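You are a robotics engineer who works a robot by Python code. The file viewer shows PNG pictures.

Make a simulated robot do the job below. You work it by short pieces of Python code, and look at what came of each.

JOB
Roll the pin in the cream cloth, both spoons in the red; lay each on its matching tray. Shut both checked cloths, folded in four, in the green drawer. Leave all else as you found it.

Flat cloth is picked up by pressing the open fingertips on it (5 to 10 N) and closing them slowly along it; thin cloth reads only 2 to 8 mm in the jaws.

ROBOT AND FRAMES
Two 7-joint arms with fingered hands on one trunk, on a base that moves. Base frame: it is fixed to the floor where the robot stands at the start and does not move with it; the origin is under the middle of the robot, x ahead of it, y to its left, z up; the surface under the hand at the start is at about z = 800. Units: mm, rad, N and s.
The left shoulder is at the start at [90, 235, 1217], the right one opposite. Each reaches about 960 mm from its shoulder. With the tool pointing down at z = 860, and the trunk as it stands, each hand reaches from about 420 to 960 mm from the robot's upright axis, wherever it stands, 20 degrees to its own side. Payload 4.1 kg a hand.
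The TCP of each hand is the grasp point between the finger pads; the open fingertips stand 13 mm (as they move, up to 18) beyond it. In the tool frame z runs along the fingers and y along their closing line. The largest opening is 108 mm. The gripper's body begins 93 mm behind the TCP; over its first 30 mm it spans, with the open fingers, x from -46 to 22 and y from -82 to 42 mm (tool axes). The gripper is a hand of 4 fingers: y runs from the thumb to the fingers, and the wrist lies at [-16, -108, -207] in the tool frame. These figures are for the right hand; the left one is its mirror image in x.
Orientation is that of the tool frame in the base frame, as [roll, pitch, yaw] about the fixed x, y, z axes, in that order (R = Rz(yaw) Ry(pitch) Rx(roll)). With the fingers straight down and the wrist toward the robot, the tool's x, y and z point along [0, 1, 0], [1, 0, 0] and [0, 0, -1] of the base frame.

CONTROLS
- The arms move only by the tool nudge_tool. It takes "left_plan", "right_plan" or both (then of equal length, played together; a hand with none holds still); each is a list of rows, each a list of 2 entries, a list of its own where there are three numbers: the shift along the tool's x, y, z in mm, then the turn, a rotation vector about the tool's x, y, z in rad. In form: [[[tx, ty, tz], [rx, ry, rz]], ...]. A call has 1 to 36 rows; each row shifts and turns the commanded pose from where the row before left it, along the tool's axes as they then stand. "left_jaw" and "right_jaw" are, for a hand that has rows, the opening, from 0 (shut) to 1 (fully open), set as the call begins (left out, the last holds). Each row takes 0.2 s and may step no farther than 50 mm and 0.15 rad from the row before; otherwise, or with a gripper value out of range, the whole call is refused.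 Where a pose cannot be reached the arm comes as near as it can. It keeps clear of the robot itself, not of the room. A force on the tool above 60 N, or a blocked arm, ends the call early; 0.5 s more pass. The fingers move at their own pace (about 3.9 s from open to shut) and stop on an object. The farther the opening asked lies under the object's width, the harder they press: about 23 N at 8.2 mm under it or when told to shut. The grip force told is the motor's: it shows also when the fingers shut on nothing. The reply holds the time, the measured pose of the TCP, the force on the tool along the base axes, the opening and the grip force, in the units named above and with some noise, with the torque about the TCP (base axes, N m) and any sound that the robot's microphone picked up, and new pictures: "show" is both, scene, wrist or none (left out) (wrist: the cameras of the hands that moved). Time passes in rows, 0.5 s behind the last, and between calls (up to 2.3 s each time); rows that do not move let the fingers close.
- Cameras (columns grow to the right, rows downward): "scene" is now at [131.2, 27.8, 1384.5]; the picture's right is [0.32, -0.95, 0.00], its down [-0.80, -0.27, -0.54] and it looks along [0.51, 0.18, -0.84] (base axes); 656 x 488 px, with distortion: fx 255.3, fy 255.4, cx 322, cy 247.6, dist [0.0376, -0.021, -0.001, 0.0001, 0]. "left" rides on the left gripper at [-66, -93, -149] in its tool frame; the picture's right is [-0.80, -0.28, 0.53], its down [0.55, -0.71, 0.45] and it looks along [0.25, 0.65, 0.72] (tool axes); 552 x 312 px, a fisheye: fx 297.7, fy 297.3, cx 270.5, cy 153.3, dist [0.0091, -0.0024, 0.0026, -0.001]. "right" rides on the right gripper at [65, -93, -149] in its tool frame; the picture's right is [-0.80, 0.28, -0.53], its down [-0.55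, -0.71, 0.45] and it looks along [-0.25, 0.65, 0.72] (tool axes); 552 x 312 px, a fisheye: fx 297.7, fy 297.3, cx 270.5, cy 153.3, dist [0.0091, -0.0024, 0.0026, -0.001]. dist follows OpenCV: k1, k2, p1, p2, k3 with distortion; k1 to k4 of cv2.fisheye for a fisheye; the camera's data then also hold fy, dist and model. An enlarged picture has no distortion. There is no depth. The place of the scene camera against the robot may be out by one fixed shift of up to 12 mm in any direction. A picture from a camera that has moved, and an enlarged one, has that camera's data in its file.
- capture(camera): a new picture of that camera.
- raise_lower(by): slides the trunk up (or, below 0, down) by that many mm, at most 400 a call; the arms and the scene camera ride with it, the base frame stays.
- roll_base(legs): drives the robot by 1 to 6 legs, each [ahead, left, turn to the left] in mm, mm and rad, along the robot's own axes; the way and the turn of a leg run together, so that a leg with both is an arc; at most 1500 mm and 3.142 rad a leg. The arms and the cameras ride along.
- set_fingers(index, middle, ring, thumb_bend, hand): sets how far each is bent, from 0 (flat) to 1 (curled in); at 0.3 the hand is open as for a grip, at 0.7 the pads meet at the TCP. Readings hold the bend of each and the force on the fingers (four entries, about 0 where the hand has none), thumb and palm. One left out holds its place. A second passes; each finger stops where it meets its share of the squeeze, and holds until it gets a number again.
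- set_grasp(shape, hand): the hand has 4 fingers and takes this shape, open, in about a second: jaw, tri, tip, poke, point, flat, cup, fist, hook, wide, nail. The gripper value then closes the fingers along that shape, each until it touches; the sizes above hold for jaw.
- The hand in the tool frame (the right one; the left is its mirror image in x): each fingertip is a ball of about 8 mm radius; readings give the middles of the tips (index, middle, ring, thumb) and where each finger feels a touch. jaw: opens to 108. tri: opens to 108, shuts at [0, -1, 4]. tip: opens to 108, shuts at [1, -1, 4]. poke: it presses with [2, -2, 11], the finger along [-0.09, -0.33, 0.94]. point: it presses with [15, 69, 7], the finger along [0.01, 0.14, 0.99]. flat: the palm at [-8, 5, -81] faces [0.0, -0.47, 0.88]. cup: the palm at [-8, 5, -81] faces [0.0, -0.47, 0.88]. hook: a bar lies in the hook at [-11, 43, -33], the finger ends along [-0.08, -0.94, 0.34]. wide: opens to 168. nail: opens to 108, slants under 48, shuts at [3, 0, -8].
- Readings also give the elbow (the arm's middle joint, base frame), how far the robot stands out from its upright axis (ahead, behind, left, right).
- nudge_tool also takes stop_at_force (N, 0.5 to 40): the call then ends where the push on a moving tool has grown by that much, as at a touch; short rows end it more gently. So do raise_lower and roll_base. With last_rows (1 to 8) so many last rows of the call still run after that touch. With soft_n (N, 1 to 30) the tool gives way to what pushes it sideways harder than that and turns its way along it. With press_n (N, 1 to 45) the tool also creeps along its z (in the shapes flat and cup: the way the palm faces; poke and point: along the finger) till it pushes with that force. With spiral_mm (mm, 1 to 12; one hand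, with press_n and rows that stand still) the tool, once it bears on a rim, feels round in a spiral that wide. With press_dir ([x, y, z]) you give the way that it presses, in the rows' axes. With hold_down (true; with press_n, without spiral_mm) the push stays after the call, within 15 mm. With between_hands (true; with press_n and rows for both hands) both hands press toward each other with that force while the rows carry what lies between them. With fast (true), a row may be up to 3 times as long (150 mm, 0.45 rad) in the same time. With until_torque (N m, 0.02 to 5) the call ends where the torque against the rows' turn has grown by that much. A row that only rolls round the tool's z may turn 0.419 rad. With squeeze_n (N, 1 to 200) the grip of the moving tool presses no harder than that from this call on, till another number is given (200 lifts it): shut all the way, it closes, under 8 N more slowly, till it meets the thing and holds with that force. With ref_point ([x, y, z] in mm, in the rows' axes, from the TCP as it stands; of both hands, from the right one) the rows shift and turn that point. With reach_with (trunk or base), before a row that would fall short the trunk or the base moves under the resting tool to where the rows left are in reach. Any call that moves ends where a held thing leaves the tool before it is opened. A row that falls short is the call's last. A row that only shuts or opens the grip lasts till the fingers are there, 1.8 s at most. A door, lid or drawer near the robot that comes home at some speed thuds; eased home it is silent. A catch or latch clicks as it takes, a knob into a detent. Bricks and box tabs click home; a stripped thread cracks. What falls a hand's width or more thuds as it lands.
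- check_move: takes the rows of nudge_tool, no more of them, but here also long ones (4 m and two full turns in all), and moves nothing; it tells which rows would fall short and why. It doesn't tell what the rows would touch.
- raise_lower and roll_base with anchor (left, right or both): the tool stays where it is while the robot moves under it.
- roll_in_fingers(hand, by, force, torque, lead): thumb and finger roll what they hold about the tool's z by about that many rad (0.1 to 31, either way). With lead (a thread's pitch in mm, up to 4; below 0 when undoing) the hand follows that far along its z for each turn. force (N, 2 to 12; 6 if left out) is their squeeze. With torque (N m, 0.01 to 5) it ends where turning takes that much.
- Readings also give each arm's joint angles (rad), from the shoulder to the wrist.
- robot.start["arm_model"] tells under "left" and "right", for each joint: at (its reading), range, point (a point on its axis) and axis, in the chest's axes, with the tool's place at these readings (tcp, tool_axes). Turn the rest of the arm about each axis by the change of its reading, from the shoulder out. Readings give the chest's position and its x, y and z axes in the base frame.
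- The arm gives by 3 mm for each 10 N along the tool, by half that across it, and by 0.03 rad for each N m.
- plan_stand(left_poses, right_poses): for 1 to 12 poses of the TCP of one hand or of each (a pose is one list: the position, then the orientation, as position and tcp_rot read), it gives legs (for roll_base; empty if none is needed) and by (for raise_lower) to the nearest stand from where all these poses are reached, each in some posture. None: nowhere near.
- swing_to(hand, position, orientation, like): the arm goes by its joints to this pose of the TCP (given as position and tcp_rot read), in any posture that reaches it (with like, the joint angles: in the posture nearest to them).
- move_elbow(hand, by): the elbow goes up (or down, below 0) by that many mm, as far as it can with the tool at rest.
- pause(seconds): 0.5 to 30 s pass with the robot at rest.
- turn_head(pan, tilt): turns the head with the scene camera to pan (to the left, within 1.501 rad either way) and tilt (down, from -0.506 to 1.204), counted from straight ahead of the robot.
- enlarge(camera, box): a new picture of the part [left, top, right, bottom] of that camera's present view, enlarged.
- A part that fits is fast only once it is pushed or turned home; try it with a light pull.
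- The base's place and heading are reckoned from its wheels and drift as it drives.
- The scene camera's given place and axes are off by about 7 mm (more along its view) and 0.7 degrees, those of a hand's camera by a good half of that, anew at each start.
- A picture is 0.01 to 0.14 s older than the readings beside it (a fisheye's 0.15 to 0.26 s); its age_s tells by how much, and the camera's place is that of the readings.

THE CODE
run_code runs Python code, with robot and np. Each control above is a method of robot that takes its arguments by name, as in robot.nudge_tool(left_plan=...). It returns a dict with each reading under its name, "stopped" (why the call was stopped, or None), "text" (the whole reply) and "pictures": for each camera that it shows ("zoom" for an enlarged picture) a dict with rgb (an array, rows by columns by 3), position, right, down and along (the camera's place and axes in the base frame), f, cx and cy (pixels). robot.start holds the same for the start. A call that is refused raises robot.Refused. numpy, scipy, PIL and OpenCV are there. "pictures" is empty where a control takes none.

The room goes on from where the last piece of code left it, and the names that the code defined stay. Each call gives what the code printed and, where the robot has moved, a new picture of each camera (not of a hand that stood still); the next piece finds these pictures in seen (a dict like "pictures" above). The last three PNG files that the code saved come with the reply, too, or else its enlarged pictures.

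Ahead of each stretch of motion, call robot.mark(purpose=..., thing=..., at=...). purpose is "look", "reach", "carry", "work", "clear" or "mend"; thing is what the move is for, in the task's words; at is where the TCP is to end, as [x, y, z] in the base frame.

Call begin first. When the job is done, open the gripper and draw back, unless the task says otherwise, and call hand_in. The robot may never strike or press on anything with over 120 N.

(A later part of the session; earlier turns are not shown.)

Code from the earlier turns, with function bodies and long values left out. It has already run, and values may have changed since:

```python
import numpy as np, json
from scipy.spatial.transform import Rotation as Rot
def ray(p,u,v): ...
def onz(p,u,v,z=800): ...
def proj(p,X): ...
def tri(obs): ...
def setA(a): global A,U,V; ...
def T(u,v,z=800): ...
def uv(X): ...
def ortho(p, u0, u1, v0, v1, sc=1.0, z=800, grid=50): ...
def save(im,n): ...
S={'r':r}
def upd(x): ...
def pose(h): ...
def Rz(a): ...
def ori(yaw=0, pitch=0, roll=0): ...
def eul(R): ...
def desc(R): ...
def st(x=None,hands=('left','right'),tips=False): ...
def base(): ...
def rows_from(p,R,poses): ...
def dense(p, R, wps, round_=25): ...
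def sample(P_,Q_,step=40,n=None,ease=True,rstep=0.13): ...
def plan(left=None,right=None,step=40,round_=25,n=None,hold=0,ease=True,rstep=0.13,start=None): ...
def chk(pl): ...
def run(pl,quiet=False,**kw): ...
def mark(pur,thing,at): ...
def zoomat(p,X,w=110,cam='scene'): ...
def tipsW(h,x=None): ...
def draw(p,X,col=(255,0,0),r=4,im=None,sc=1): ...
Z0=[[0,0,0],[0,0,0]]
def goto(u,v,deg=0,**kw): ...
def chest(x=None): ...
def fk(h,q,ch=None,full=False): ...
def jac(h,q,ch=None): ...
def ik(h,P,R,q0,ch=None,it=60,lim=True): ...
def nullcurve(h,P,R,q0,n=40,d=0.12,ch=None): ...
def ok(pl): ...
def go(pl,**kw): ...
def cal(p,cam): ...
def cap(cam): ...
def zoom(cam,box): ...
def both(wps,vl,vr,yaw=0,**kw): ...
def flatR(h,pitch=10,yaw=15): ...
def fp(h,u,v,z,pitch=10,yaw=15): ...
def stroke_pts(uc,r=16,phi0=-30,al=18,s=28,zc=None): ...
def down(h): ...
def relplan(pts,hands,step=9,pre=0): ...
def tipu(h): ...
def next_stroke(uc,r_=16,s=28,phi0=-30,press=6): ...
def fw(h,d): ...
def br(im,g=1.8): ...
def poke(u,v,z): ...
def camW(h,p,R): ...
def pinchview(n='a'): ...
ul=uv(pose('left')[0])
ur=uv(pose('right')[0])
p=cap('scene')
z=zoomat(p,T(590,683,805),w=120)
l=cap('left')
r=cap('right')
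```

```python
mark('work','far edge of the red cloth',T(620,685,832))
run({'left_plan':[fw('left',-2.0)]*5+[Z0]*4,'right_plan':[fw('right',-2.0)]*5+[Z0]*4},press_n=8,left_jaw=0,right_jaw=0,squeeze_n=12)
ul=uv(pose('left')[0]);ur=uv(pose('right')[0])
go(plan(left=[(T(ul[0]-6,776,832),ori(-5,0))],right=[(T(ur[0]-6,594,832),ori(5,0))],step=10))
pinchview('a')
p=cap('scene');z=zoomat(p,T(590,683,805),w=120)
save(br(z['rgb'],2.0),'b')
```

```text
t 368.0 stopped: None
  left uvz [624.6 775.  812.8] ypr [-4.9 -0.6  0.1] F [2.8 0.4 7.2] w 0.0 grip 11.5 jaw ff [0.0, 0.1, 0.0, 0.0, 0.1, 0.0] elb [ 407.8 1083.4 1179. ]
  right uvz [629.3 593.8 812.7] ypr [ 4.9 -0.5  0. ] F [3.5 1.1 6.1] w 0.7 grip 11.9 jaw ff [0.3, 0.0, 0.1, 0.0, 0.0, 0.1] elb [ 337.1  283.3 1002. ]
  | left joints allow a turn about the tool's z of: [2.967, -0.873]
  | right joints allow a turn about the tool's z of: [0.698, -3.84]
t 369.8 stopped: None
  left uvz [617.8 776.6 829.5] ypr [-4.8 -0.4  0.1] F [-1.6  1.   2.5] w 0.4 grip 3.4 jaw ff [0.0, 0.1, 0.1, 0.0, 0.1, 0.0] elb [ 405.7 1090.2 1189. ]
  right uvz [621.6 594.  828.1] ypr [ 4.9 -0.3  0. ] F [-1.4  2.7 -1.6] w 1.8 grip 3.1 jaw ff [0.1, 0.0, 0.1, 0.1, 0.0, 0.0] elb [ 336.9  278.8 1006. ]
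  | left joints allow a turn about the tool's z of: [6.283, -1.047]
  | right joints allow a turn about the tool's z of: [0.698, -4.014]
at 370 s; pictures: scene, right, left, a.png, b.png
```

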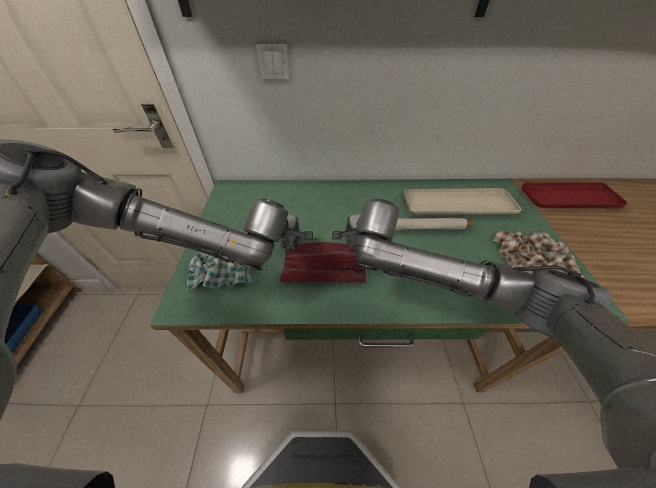

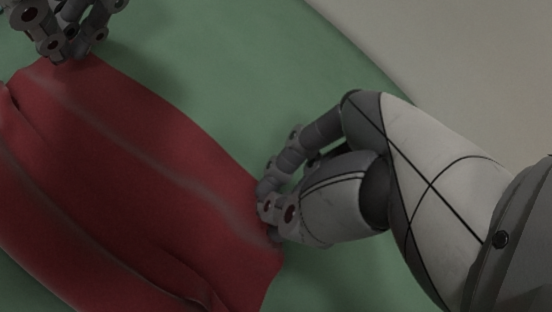

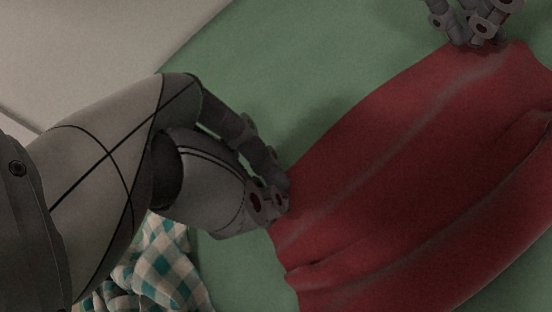

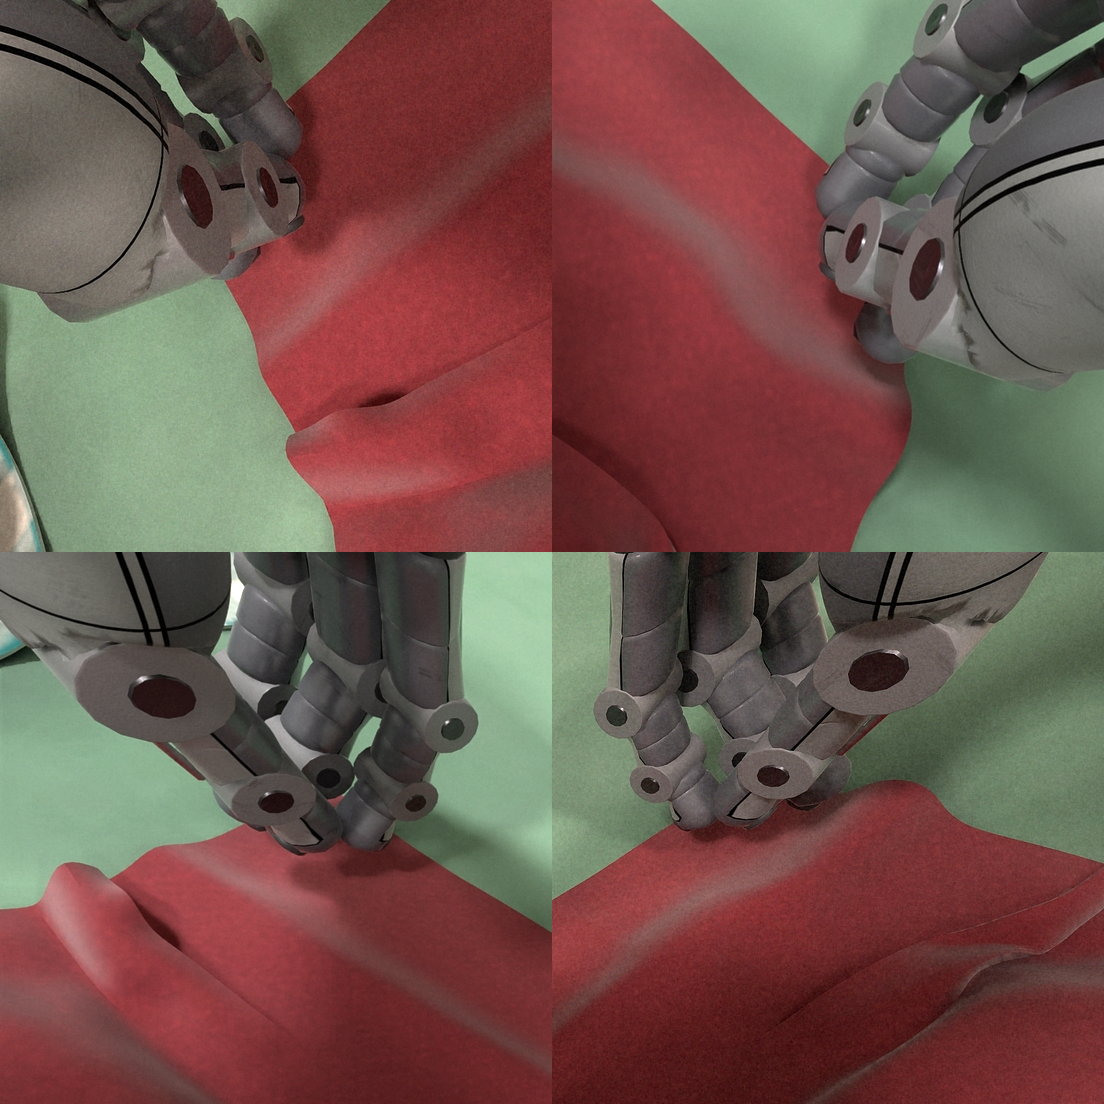

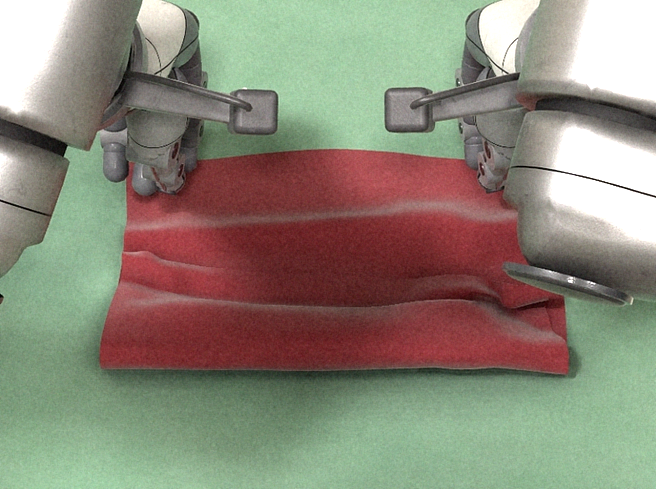

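```python
mark('mend','far corners of the red cloth',T(650,683,835))
pl=plan(left=[(T(632,776,842),ori(-45,2)),(T(648,772,835),ori(-90,3))],right=[(T(636,592,842),ori(45,2)),(T(652,590,835),ori(90,3))],step=20,rstep=0.14)
print(len(pl['left_plan']))
go(pl,left_jaw=0.28,right_jaw=0.28,squeeze_n=200)
st(tips=True)
p=cap('scene');z=zoomat(p,T(590,683,805),w=120)
l=cap('left'); r=cap('right')
save(br(z['rgb'],2.0),'a')
save(np.vstack([br(ortho(l,560,700,540,830,sc=2.6,grid=20),2.0),br(ortho(r,560,700,540,830,sc=2.6,grid=20),2.0),br(ortho(z,560,700,540,830,sc=2.6,grid=20),2.0)]),'b')
```

```text
12
t 372.7 stopped: None
  left uvz [647.4 771.9 835.4] ypr [-90.2   3.1   0. ] F [0.1 1.9 1.6] w 30.6 grip 0.1 jaw ff [0.0, 0.1, 0.0, 0.0, 0.1, 0.1] elb [ 433.2 1021.4 1259. ]
  right uvz [652.  590.2 835. ] ypr [90.2  3.2  0.1] F [-0.9  1.8 -0.1] w 29.8 grip 0.0 jaw ff [0.1, 0.1, 0.0, 0.0, 0.1, 0.1] elb [ 390.5  275.  1113. ]
  | left joints allow a turn about the tool's z of: [1.047, -3.491]
  | right joints allow a turn about the tool's z of: [3.491, -1.396]
t 372.7 stopped: None
  left uvz [647.4 771.9 835.4] ypr [-90.2   3.1   0. ] F [0.1 1.9 1.6] w 30.6 grip 0.1 jaw ff [0.0, 0.1, 0.0, 0.0, 0.1, 0.1] elb [ 433.2 1021.4 1259. ]
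    tips [[-8.2, 21.8, 3.8], [10.4, 22.0, 3.6], [27.4, 22.7, 1.4], [1.3, -22.5, 3.4]] q [1.625, 0.642, -2.396, 1.307, 0.37, 0.62, 1.038] bend [0.59, 0.59, 0.59, 0.59]
  right uvz [652.  590.2 835. ] ypr [90.2  3.2  0.1] F [-0.9  1.8 -0.1] w 29.8 grip 0.0 jaw ff [0.1, 0.1, 0.0, 0.0, 0.1, 0.1] elb [ 390.5  275.  1113. ]
    tips [[8.6, 23.2, 5.1], [-10.1, 23.7, 5.6], [-26.6, 23.1, -0.4], [-1.1, -23.4, 2.1]] q [1.096, 0.733, -1.15, 1.433, 1.827, -0.958, -0.885] bend [0.59, 0.58, 0.59, 0.59]
  | left joints allow a turn about the tool's z of: [1.047, -3.491]
  | right joints allow a turn about the tool's z of: [3.491, -1.396]
at 373 s; pictures: scene, right, left, a.png, b.png
```

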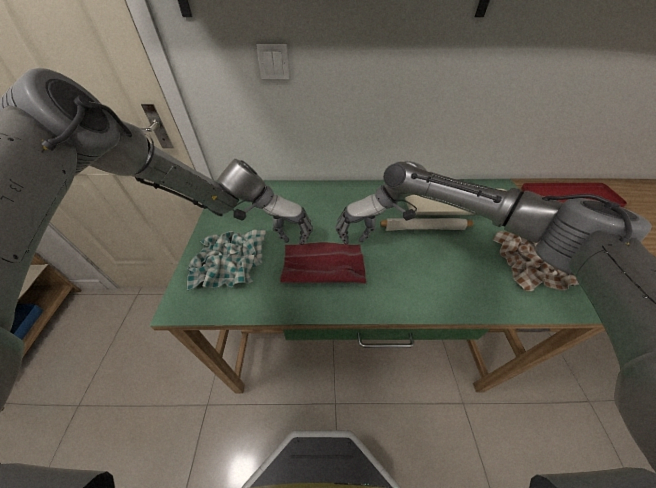

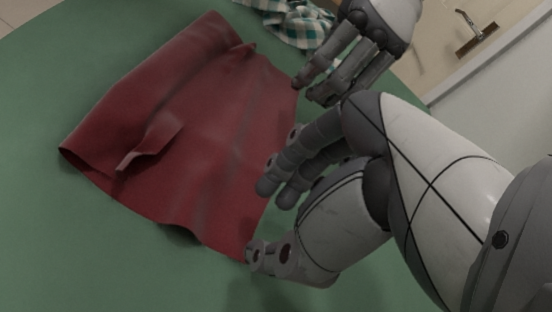

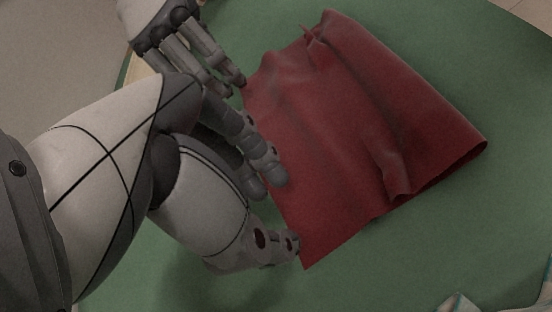

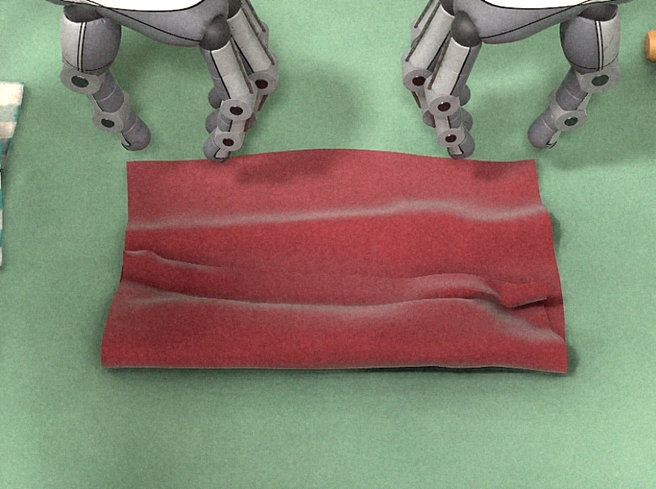

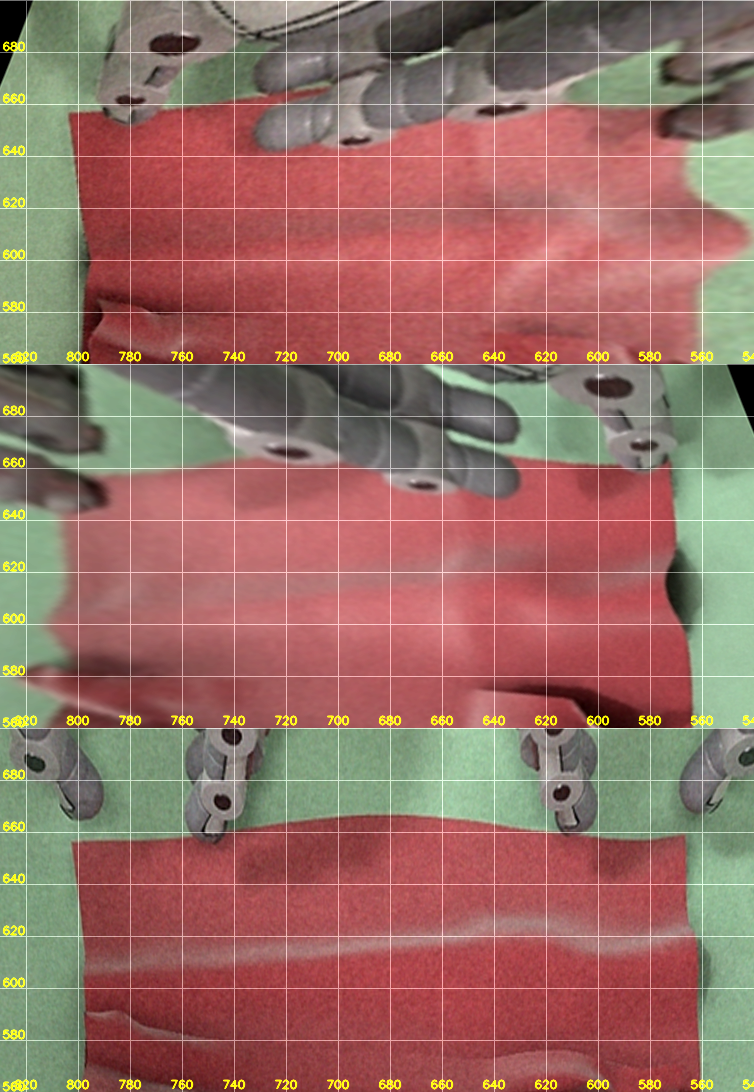

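```python
mark('reach','far corners of the red cloth',T(647,685,812.5))
go(plan(left=[(T(646,774.5,813),ori(-90,3))],right=[(T(649,597,813),ori(90,3))],step=10))
mark('work','far corners of the red cloth',T(640,685,832))
run({'left_plan':[Z0]*3,'right_plan':[Z0]*3},press_n=7.5)
sh=[[0,2.0,0],[0,0,0]]
run({'left_plan':[sh]*5+[Z0]*4,'right_plan':[sh]*5+[Z0]*4},press_n=7.5,left_jaw=0,right_jaw=0,squeeze_n=12)
ul=uv(pose('left')[0]);ur=uv(pose('right')[0])
go(plan(left=[(T(ul[0]-6,ul[1],832),ori(-90,3))],right=[(T(ur[0]-6,ur[1],832),ori(90,3))],step=10))
p=cap('scene');z=zoomat(p,T(600,683,805),w=120)
save(br(z['rgb'],2.0),'b')
save(np.hstack([br(zoom('left',[200,110,400,310])['rgb']),br(zoom('right',[150,110,350,310])['rgb'])]),'a')
```

```text
t 373.9 stopped: None
  left uvz [647.2 774.9 814. ] ypr [-89.7   3.    0. ] F [0.3 0.5 3. ] w 30.9 grip 0.0 jaw ff [0.0, 0.0, 0.1, 0.1, 1.5, 0.1] elb [ 431.3 1032.6 1230. ]
  right uvz [649.2 596.9 814.3] ypr [90.1  3.1  0. ] F [0.3 0.6 2.4] w 30.2 grip 0.0 jaw ff [0.0, 0.1, 0.1, 0.0, 0.2, 0.0] elb [ 390.7  281.7 1101. ]
  | left joints allow a turn about the tool's z of: [1.047, -3.491]
  | right joints allow a turn about the tool's z of: [3.491, -1.222]
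t 374.7 stopped: None
  left uvz [647.1 774.7 814.2] ypr [-89.7   2.8   0.1] F [-0.5  1.   7.9] w 29.6 grip 0.1 jaw ff [0.0, 0.0, 0.1, 0.0, 5.9, 0.1] elb [ 431.8 1031.7 1229. ]
  right uvz [649.4 596.8 814.6] ypr [90.1  2.9  0. ] F [-0.2  0.   8. ] w 28.1 grip 0.1 jaw ff [0.0, 0.0, 0.0, 0.1, 3.8, 0.1] elb [ 391.2  283.  1101. ]
  | left joints allow a turn about the tool's z of: [1.047, -3.491]
  | right joints allow a turn about the tool's z of: [3.491, -1.222]
t 377.0 stopped: None
  left uvz [647.2 765.9 814.8] ypr [-89.7   2.8   0.1] F [1.1 2.3 4.5] w 0.0 grip 11.9 jaw ff [0.0, 0.0, 0.1, 0.0, 0.4, 0.0] elb [ 433.4 1025.8 1230. ]
  right uvz [648.8 606.6 812.8] ypr [90.  3.  0.] F [-0.9 -0.3  7.2] w 0.0 grip 12.0 jaw ff [0.0, 0.0, 0.0, 0.0, 0.2, 0.0] elb [ 393.1  288.3 1099. ]
  | left joints allow a turn about the tool's z of: [1.047, -3.491]
  | right joints allow a turn about the tool's z of: [3.491, -1.047]
t 379.0 stopped: None
  left uvz [641.2 764.8 829.7] ypr [-90.2   3.4   0. ] F [-1.3  1.2 -0.6] w 0.0 grip 12.2 jaw ff [0.1, 0.0, 0.0, 0.1, 0.0, 0.0] elb [ 428.4 1038.9 1237. ]
  right uvz [643.1 607.1 828.7] ypr [90.1  3.1  0.1] F [-0.5  2.1 -1. ] w 0.0 grip 2.6 jaw ff [0.0, 0.0, 0.0, 0.1, 0.0, 0.0] elb [ 391.1  278.5 1107. ]
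  | left joints allow a turn about the tool's z of: [1.222, -3.491]
  | right joints allow a turn about the tool's z of: [3.491, -2.269]
at 379 s; pictures: scene, right, left, b.png, a.png
```

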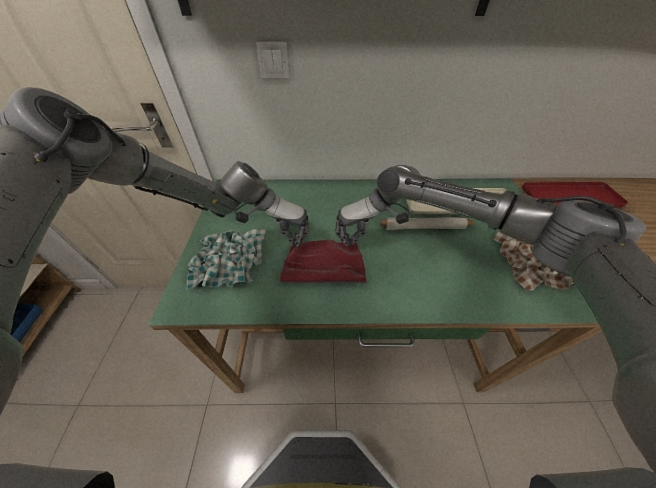

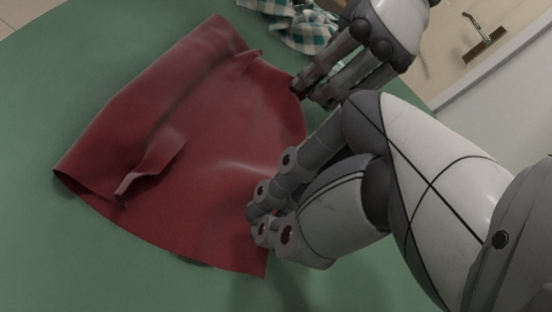

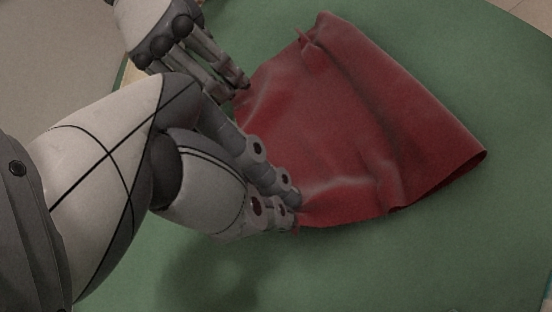

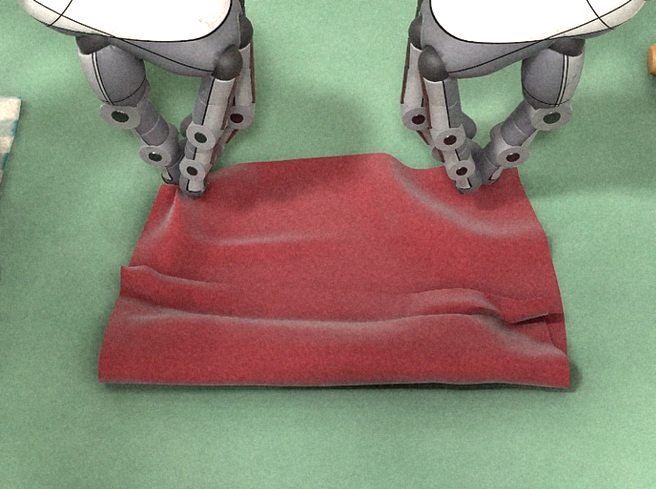

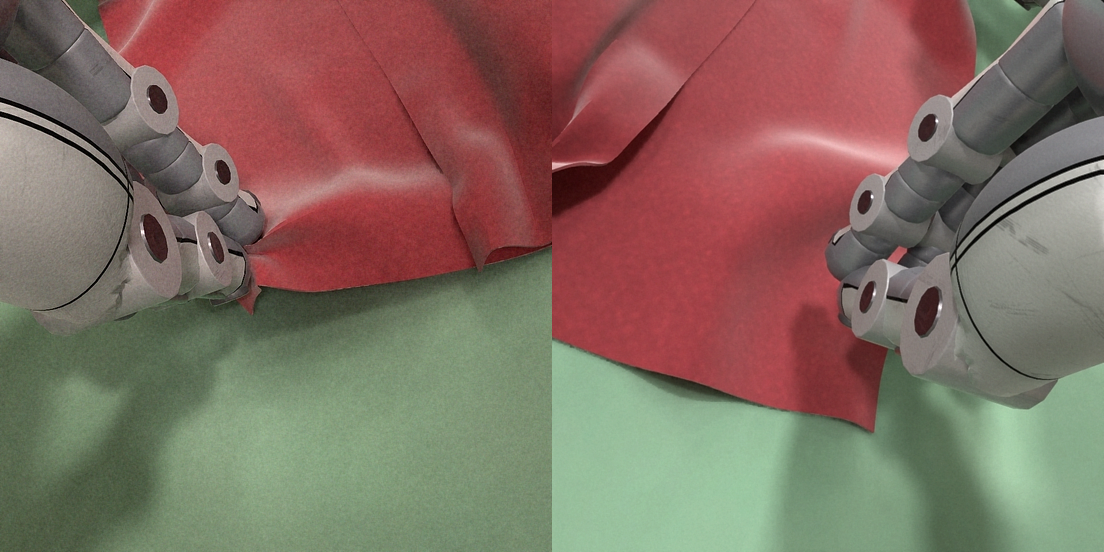

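```python
r=cap('right'); zr=zoom('right',[120,110,340,312])
l=cap('left')
save(np.vstack([br(ortho(zr,570,690,540,700,sc=4,grid=20),2.0),br(ortho(z,570,690,540,700,sc=4,grid=20),2.0)]),'a')
save(br(zoom('left',[200,0,380,150])['rgb'],2.0),'b')
```

```text
at 379 s; pictures: a.png, b.png
```

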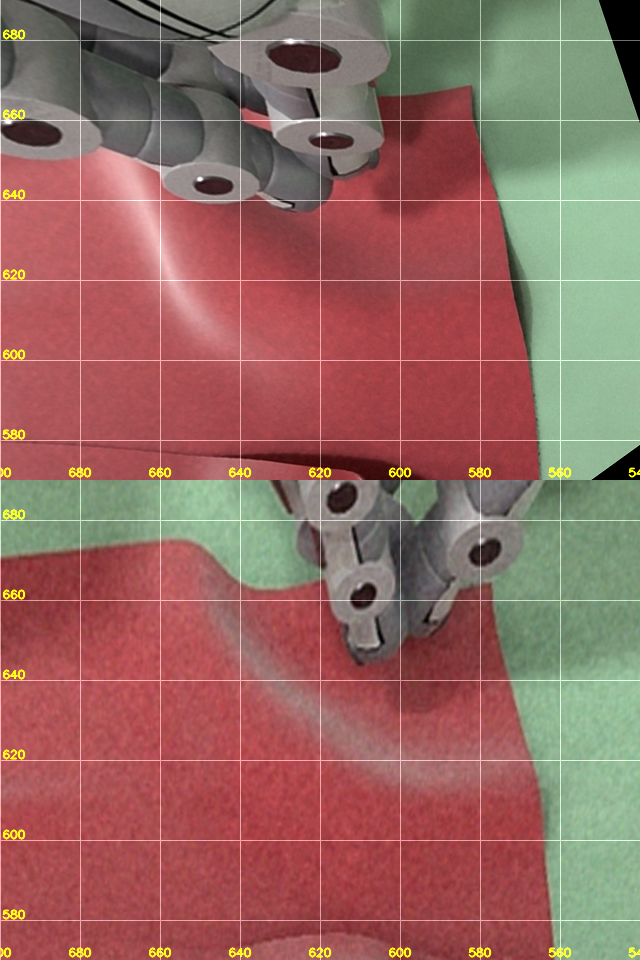

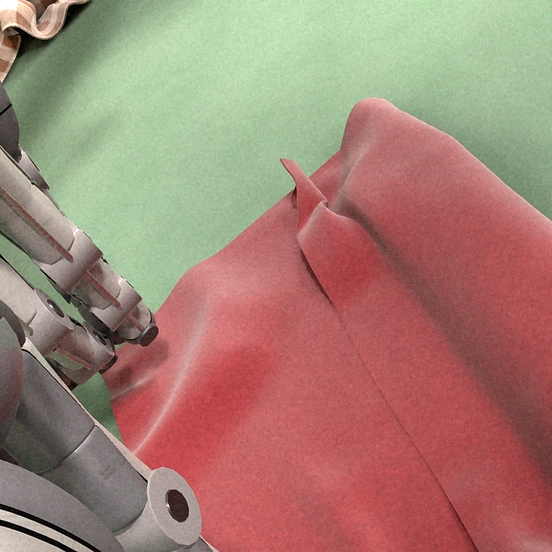

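```python
mark('mend','far right corner of the red cloth',T(653,615,812.5))
go(plan(right=[(T(653,615,830),ori(93,1)),(T(653,615.5,813),ori(93,1))],step=5,round_=6),right_jaw=0.45,squeeze_n=200)
run({'right_plan':[Z0]*3},press_n=9)
st(hands=['right'],tips=True)
run({'right_plan':[[[0,1.0,0],[0,0,0]]]*8+[Z0]*5},press_n=9,right_jaw=0,squeeze_n=12)
ur=uv(pose('right')[0])
go(plan(right=[(T(ur[0]-8,ur[1]-3,832),ori(90,2))],step=10))
st()
p=cap('scene');z=zoomat(p,T(600,683,805),w=120)
save(br(z['rgb'],2.0),'b')
save(np.hstack([br(zoom('left',[200,110,400,310])['rgb']),br(zoom('right',[150,110,350,310])['rgb'])]),'a')
```

```text
t 380.9 stopped: None
  right uvz [653.1 614.9 813.3] ypr [92.5  0.9  0. ] F [-2.2 -0.2  2.2] w 48.4 grip 0.2 jaw ff [0.0, 0.1, 0.0, 0.0, 0.1, 0.0] elb [ 401.6  303.3 1101. ]
  | right joints allow a turn about the tool's z of: [2.793, -0.873]
t 382.0 stopped: None
  right uvz [652.9 615.3 813.2] ypr [92.7  0.5  0. ] F [-3.6 -1.   9.3] w 48.1 grip 0.0 jaw ff [0.0, 0.0, 0.0, 0.0, 3.7, 0.0] elb [ 401.7  305.5 1101. ]
  | right joints allow a turn about the tool's z of: [2.793, -0.873]
t 382.0 stopped: None
  right uvz [652.9 615.3 813.2] ypr [92.7  0.5  0. ] F [-3.6 -1.   9.3] w 48.1 grip 0.0 jaw ff [0.0, 0.0, 0.0, 0.0, 3.7, 0.0] elb [ 401.7  305.5 1101. ]
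    tips [[9.0, 30.7, 3.7], [-9.8, 32.3, 3.6], [-25.8, 32.5, 0.0], [-3.3, -32.8, 3.2]] q [1.112, 0.644, -1.175, 1.363, 1.778, -0.984, -0.892] bend [0.53, 0.52, 0.52, 0.53]
  | right joints allow a turn about the tool's z of: [2.793, -0.873]
t 385.1 stopped: None
  right uvz [654.2 620.3 811.9] ypr [92.8  0.3 -0.1] F [ 0.2 -5.1  9.6] w 2.5 grip 11.6 jaw ff [0.0, 0.0, 0.1, 0.0, 5.4, 0.0] elb [ 403.6  310.8 1100. ]
  | right joints allow a turn about the tool's z of: [2.793, -0.873]
t 386.4 stopped: None
  right uvz [644.9 619.8 828.8] ypr [89.8  2.3  0. ] F [-1.4  1.3 -1.6] w 0.5 grip 12.0 jaw ff [0.1, 0.1, 0.0, 0.0, 0.0, 0.1] elb [ 395.4  288.3 1104. ]
  | right joints allow a turn about the tool's z of: [2.618, -1.396]
t 386.4 stopped: None
  left uvz [641.  764.8 829.9] ypr [-90.2   3.4   0. ] F [-0.8  1.9  0.5] w 0.0 grip 11.7 jaw ff [0.1, 0.0, 0.0, 0.1, 0.1, 0.0] elb [ 428.4 1038.9 1237. ]
  right uvz [644.9 619.8 828.8] ypr [89.8  2.3  0. ] F [-1.4  1.3 -1.6] w 0.5 grip 12.0 jaw ff [0.1, 0.1, 0.0, 0.0, 0.0, 0.1] elb [ 395.4  288.3 1104. ]
  | right joints allow a turn about the tool's z of: [2.618, -1.396]
at 386 s; pictures: scene, right, b.png, a.png
```

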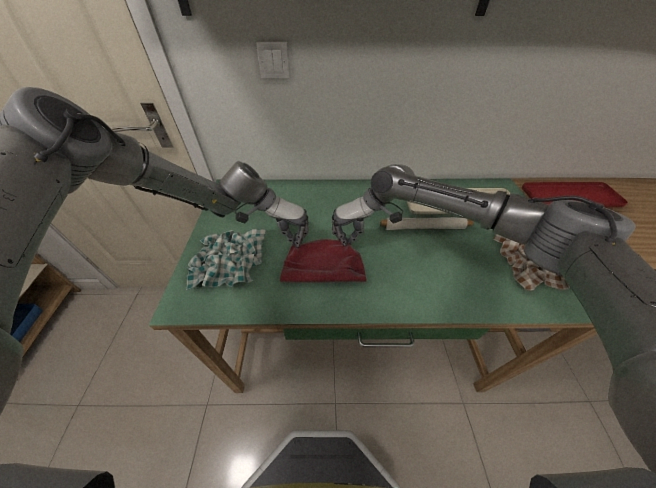

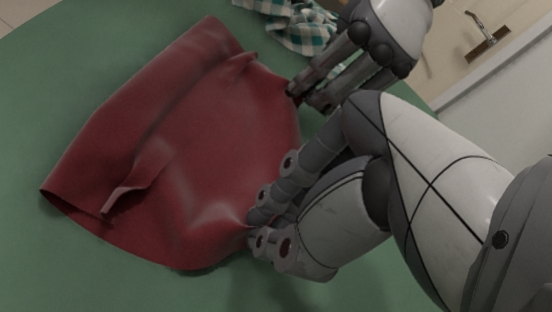

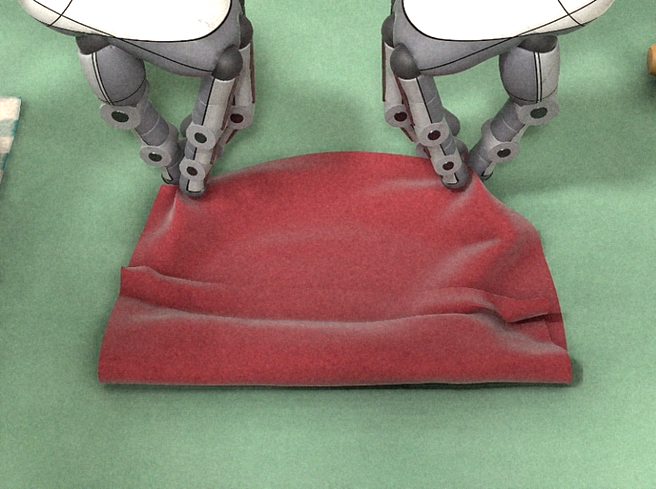

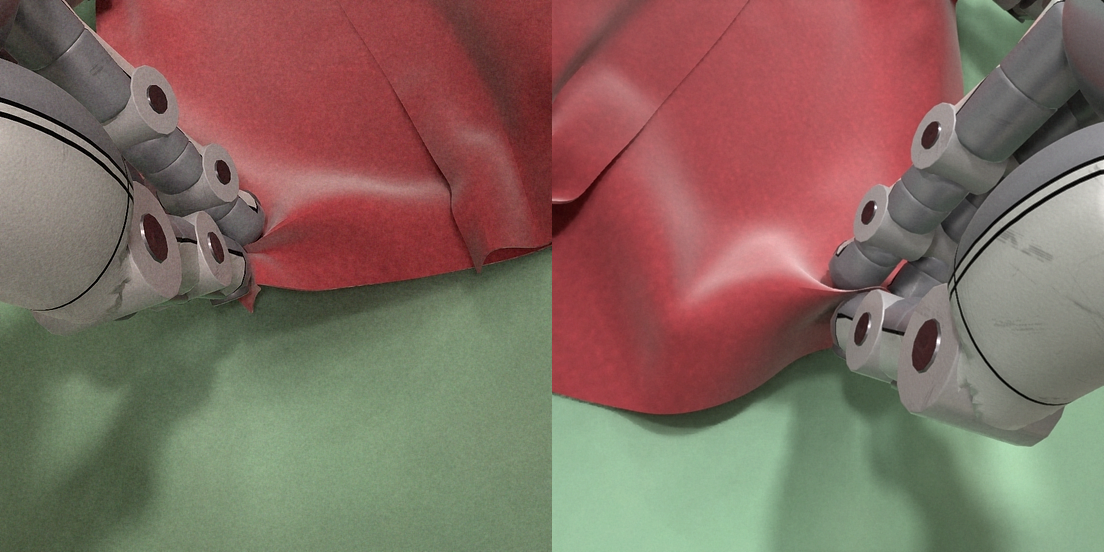

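```python
mark('work','red cloth round the spoons',T(512,692,850))
W=[(622,856),(595,875),(560,882),(530,873),(512,854)]
pl=plan(left=[(T(u,767,z_),ori(-90,3)) for u,z_ in W],right=[(T(u+1,617,z_),ori(90,2)) for u,z_ in W],step=12,round_=12)
print(len(pl['left_plan']))
go(pl)
p=cap('scene');z=zoomat(p,T(545,683,820),w=120)
save(br(z['rgb'],2.0),'b')
save(np.hstack([br(zoom('left',[180,60,430,310])['rgb']),br(zoom('right',[120,60,370,310])['rgb'])]),'a')
```

```text
15
t 389.9 stopped: None
  left uvz [512.1 766.8 853.6] ypr [-90.2   2.9  -0.1] F [0.1 0.6 1.9] w 0.0 grip 11.9 jaw ff [0.0, 0.0, 0.0, 0.0, 0.1, 0.1] elb [ 395.8 1104.3 1281. ]
  right uvz [513.  616.8 853.4] ypr [90.3  2.3 -0.1] F [0.4 1.4 0.4] w 0.0 grip 12.0 jaw ff [0.0, 0.0, 0.0, 0.0, 0.1, 0.0] elb [ 349.7  210.9 1117. ]
  | left joints allow a turn about the tool's z of: [6.283, -2.793]
  | right joints allow a turn about the tool's z of: [2.793, -3.142]
at 390 s; pictures: scene, right, left, b.png, a.png
```

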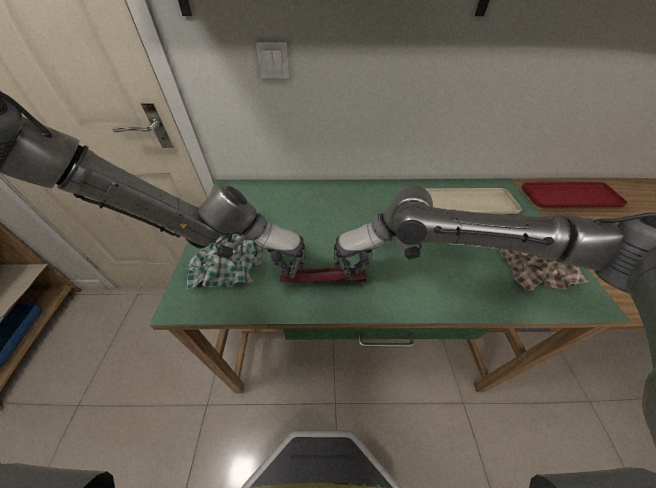

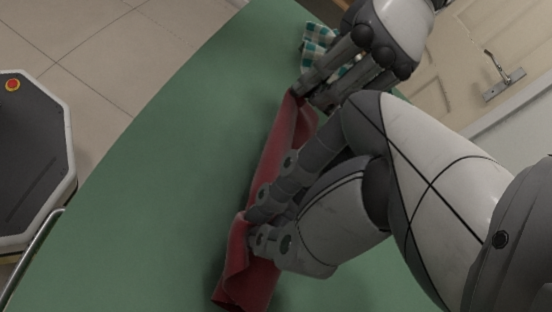

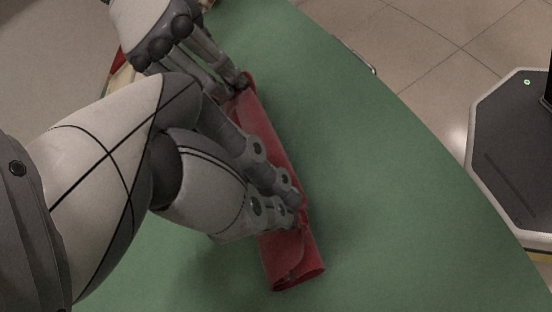

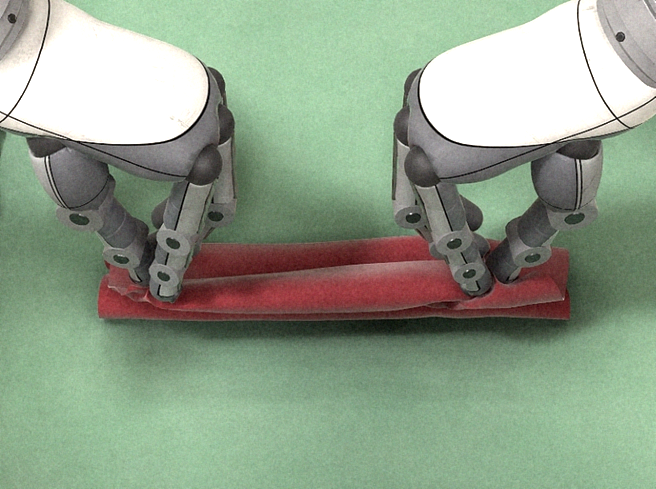

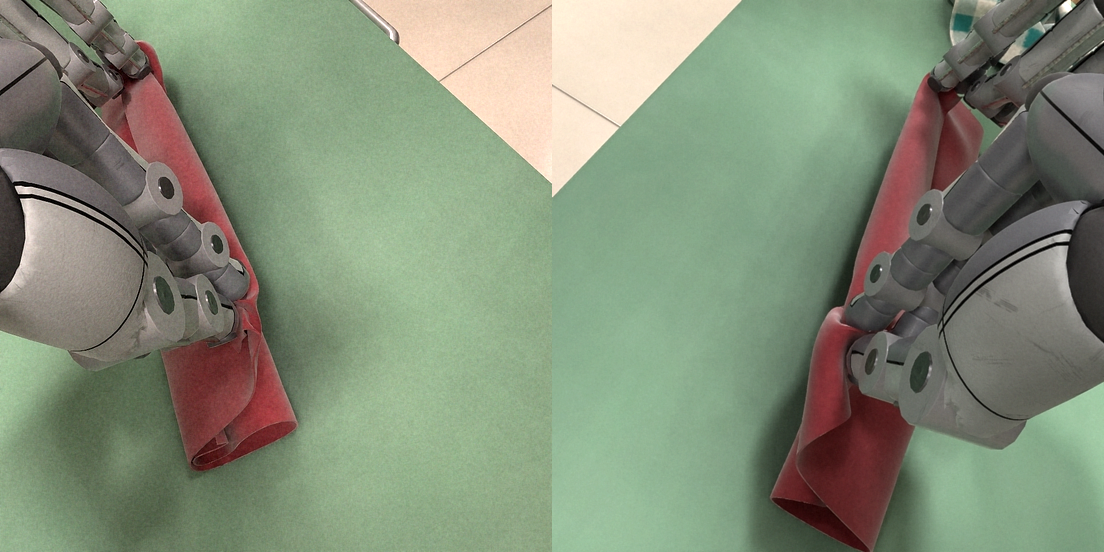

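```python
def tip(th): return Rot.from_rotvec(-V*np.radians(th)).as_matrix()
W=[(503,846,25),(493,829,60)]
pl=plan(left=[(T(u,768,z_),tip(t)@ori(-90,3)) for u,z_,t in W],right=[(T(u+1,615,z_),tip(t)@ori(90,2)) for u,z_,t in W],step=8,round_=8,rstep=0.11)
print(len(pl['left_plan']))
print(robot.check_move(**pl)['text'])
```

```text
11
every row is in reach
left fingertips at the last pose, as now bent (base frame): [[768.0, 487.0, 818.0], [779.0, 489.0, 837.0], [782.0, 483.0, 853.0], [776.0, 493.0, 827.0]]
right fingertips at the last pose, as now bent (base frame): [[705.0, 349.0, 821.0], [713.0, 345.0, 837.0], [719.0, 345.0, 853.0], [703.0, 337.0, 828.0]]
at 390 s; pictures: scene
```

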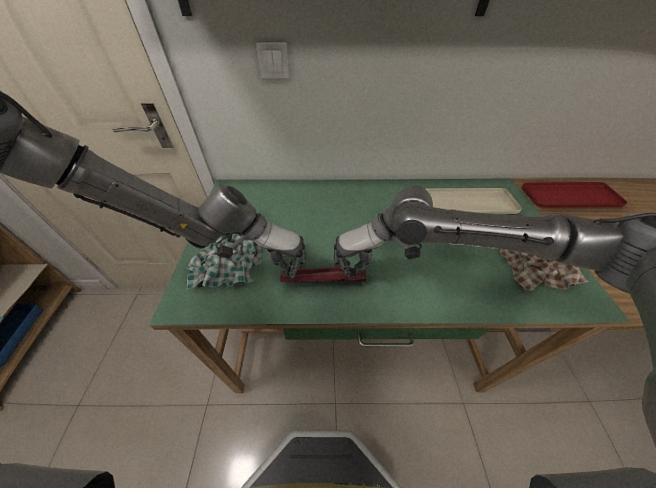

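```python
mark('work','red cloth round the spoons',T(493,692,829))
go(pl)
p=cap('scene');z=zoomat(p,T(520,683,820),w=120)
save(br(z['rgb'],2.0),'b')
save(np.hstack([br(zoom('left',[180,60,430,310])['rgb']),br(zoom('right',[120,60,370,310])['rgb'])]),'a')
```

```text
t 393.3 stopped: None
  left uvz [493.  768.4 829.7] ypr [-92.4   1.4  59.8] F [ 1.5  1.3 -0.7] w 0.0 grip 12.0 jaw ff [0.1, 0.1, 0.1, 0.0, 0.1, 0.1] elb [ 331.6 1173.7 1116. ]
  right uvz [493.8 615.7 829.8] ypr [ 91.8   1.  -59.9] F [-0.4  0.1  0.3] w 0.0 grip 11.5 jaw ff [0.1, 0.0, 0.1, 0.1, 0.0, 0.0] elb [168.3 202.7 932. ]
  | left joints allow a turn about the tool's z of: [2.269, -3.84]
  | right joints allow a turn about the tool's z of: [1.047, -3.665]
at 393 s; pictures: scene, right, left, b.png, a.png
```

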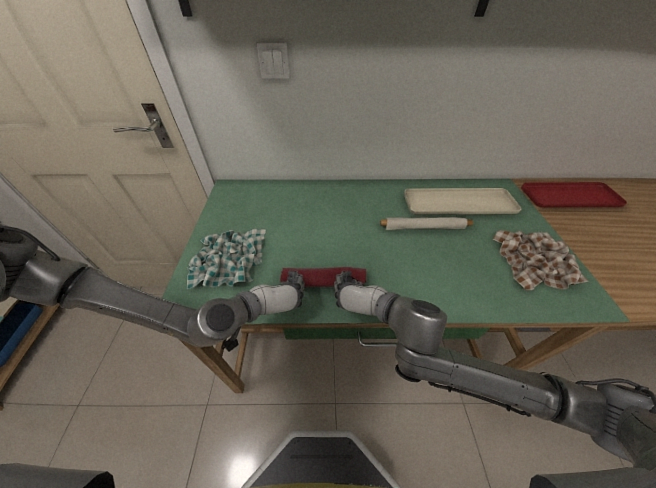

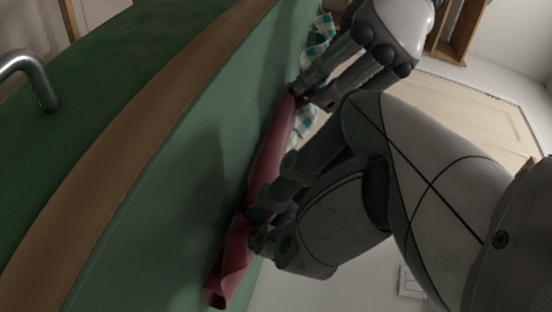

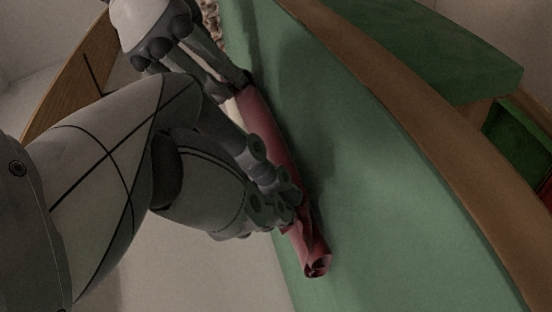

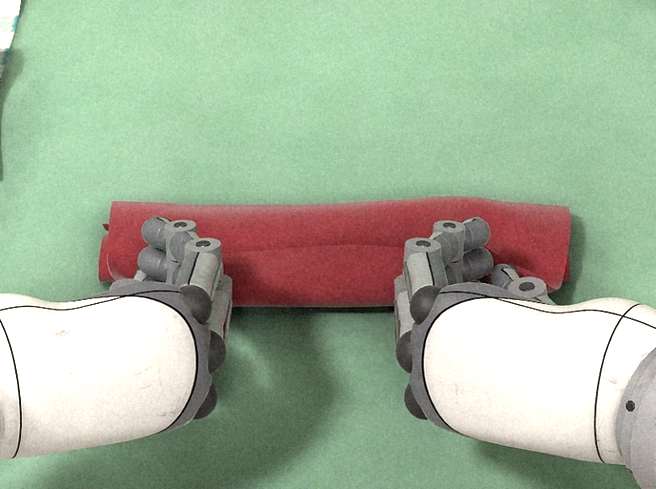

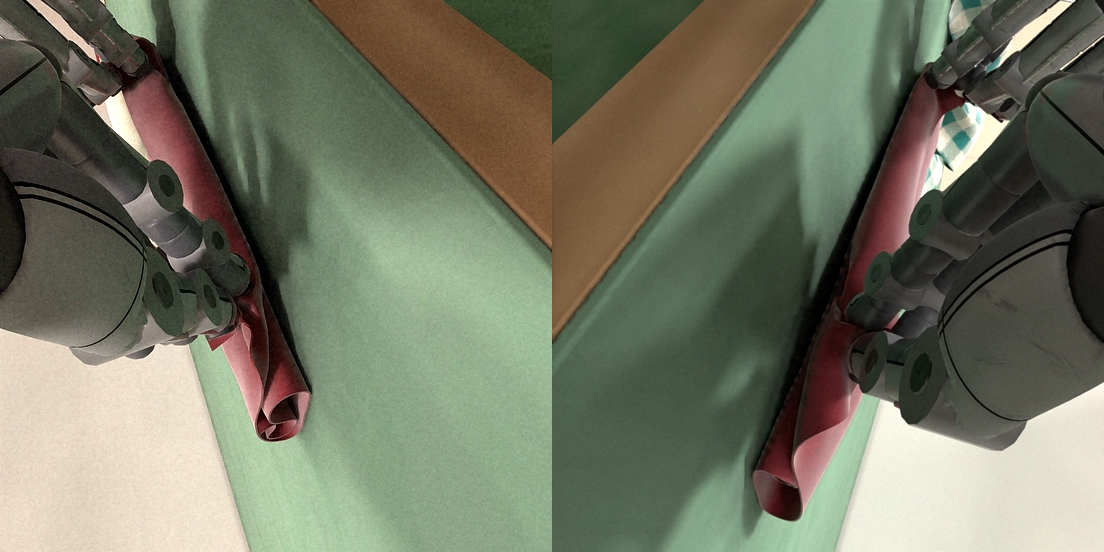

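```python
mark('clear','red roll',T(468,692,848))
run({'left_plan':[Z0]*3,'right_plan':[Z0]*3},left_jaw=0.2,right_jaw=0.2,squeeze_n=200,quiet=True)
W=[(478,830,58),(464,848,48)]
go(plan(left=[(T(u,768,z_),tip(t)@ori(-90,3)) for u,z_,t in W],right=[(T(u+1,615,z_),tip(t)@ori(90,2)) for u,z_,t in W],step=12,round_=8,rstep=0.11))
p=cap('scene');z=zoomat(p,T(520,683,820),w=120)
save(br(z['rgb'],2.0),'b')
save(np.hstack([br(zoom('left',[180,60,430,310])['rgb']),br(zoom('right',[120,60,370,310])['rgb'])]),'a')
```

```text
t 396.2 stopped: None
  left uvz [464.2 768.5 847.8] ypr [-92.1   2.   48.2] F [ 3.8 -0.2 -0.2] w 20.7 grip 0.1 jaw ff [0.0, 0.1, 0.0, 0.0, 0.0, 0.0] elb [ 337.2 1180.7 1155. ]
  right uvz [464.7 614.6 847.5] ypr [ 91.4   1.  -48.1] F [-1.5  0.8  0.8] w 21.3 grip 0.0 jaw ff [0.0, 0.0, 0.0, 0.0, 0.0, 0.1] elb [203.1 184.7 967. ]
  | left joints allow a turn about the tool's z of: [2.094, -3.491]
  | right joints allow a turn about the tool's z of: [1.222, -3.665]
at 396 s; pictures: scene, right, left, b.png, a.png
```

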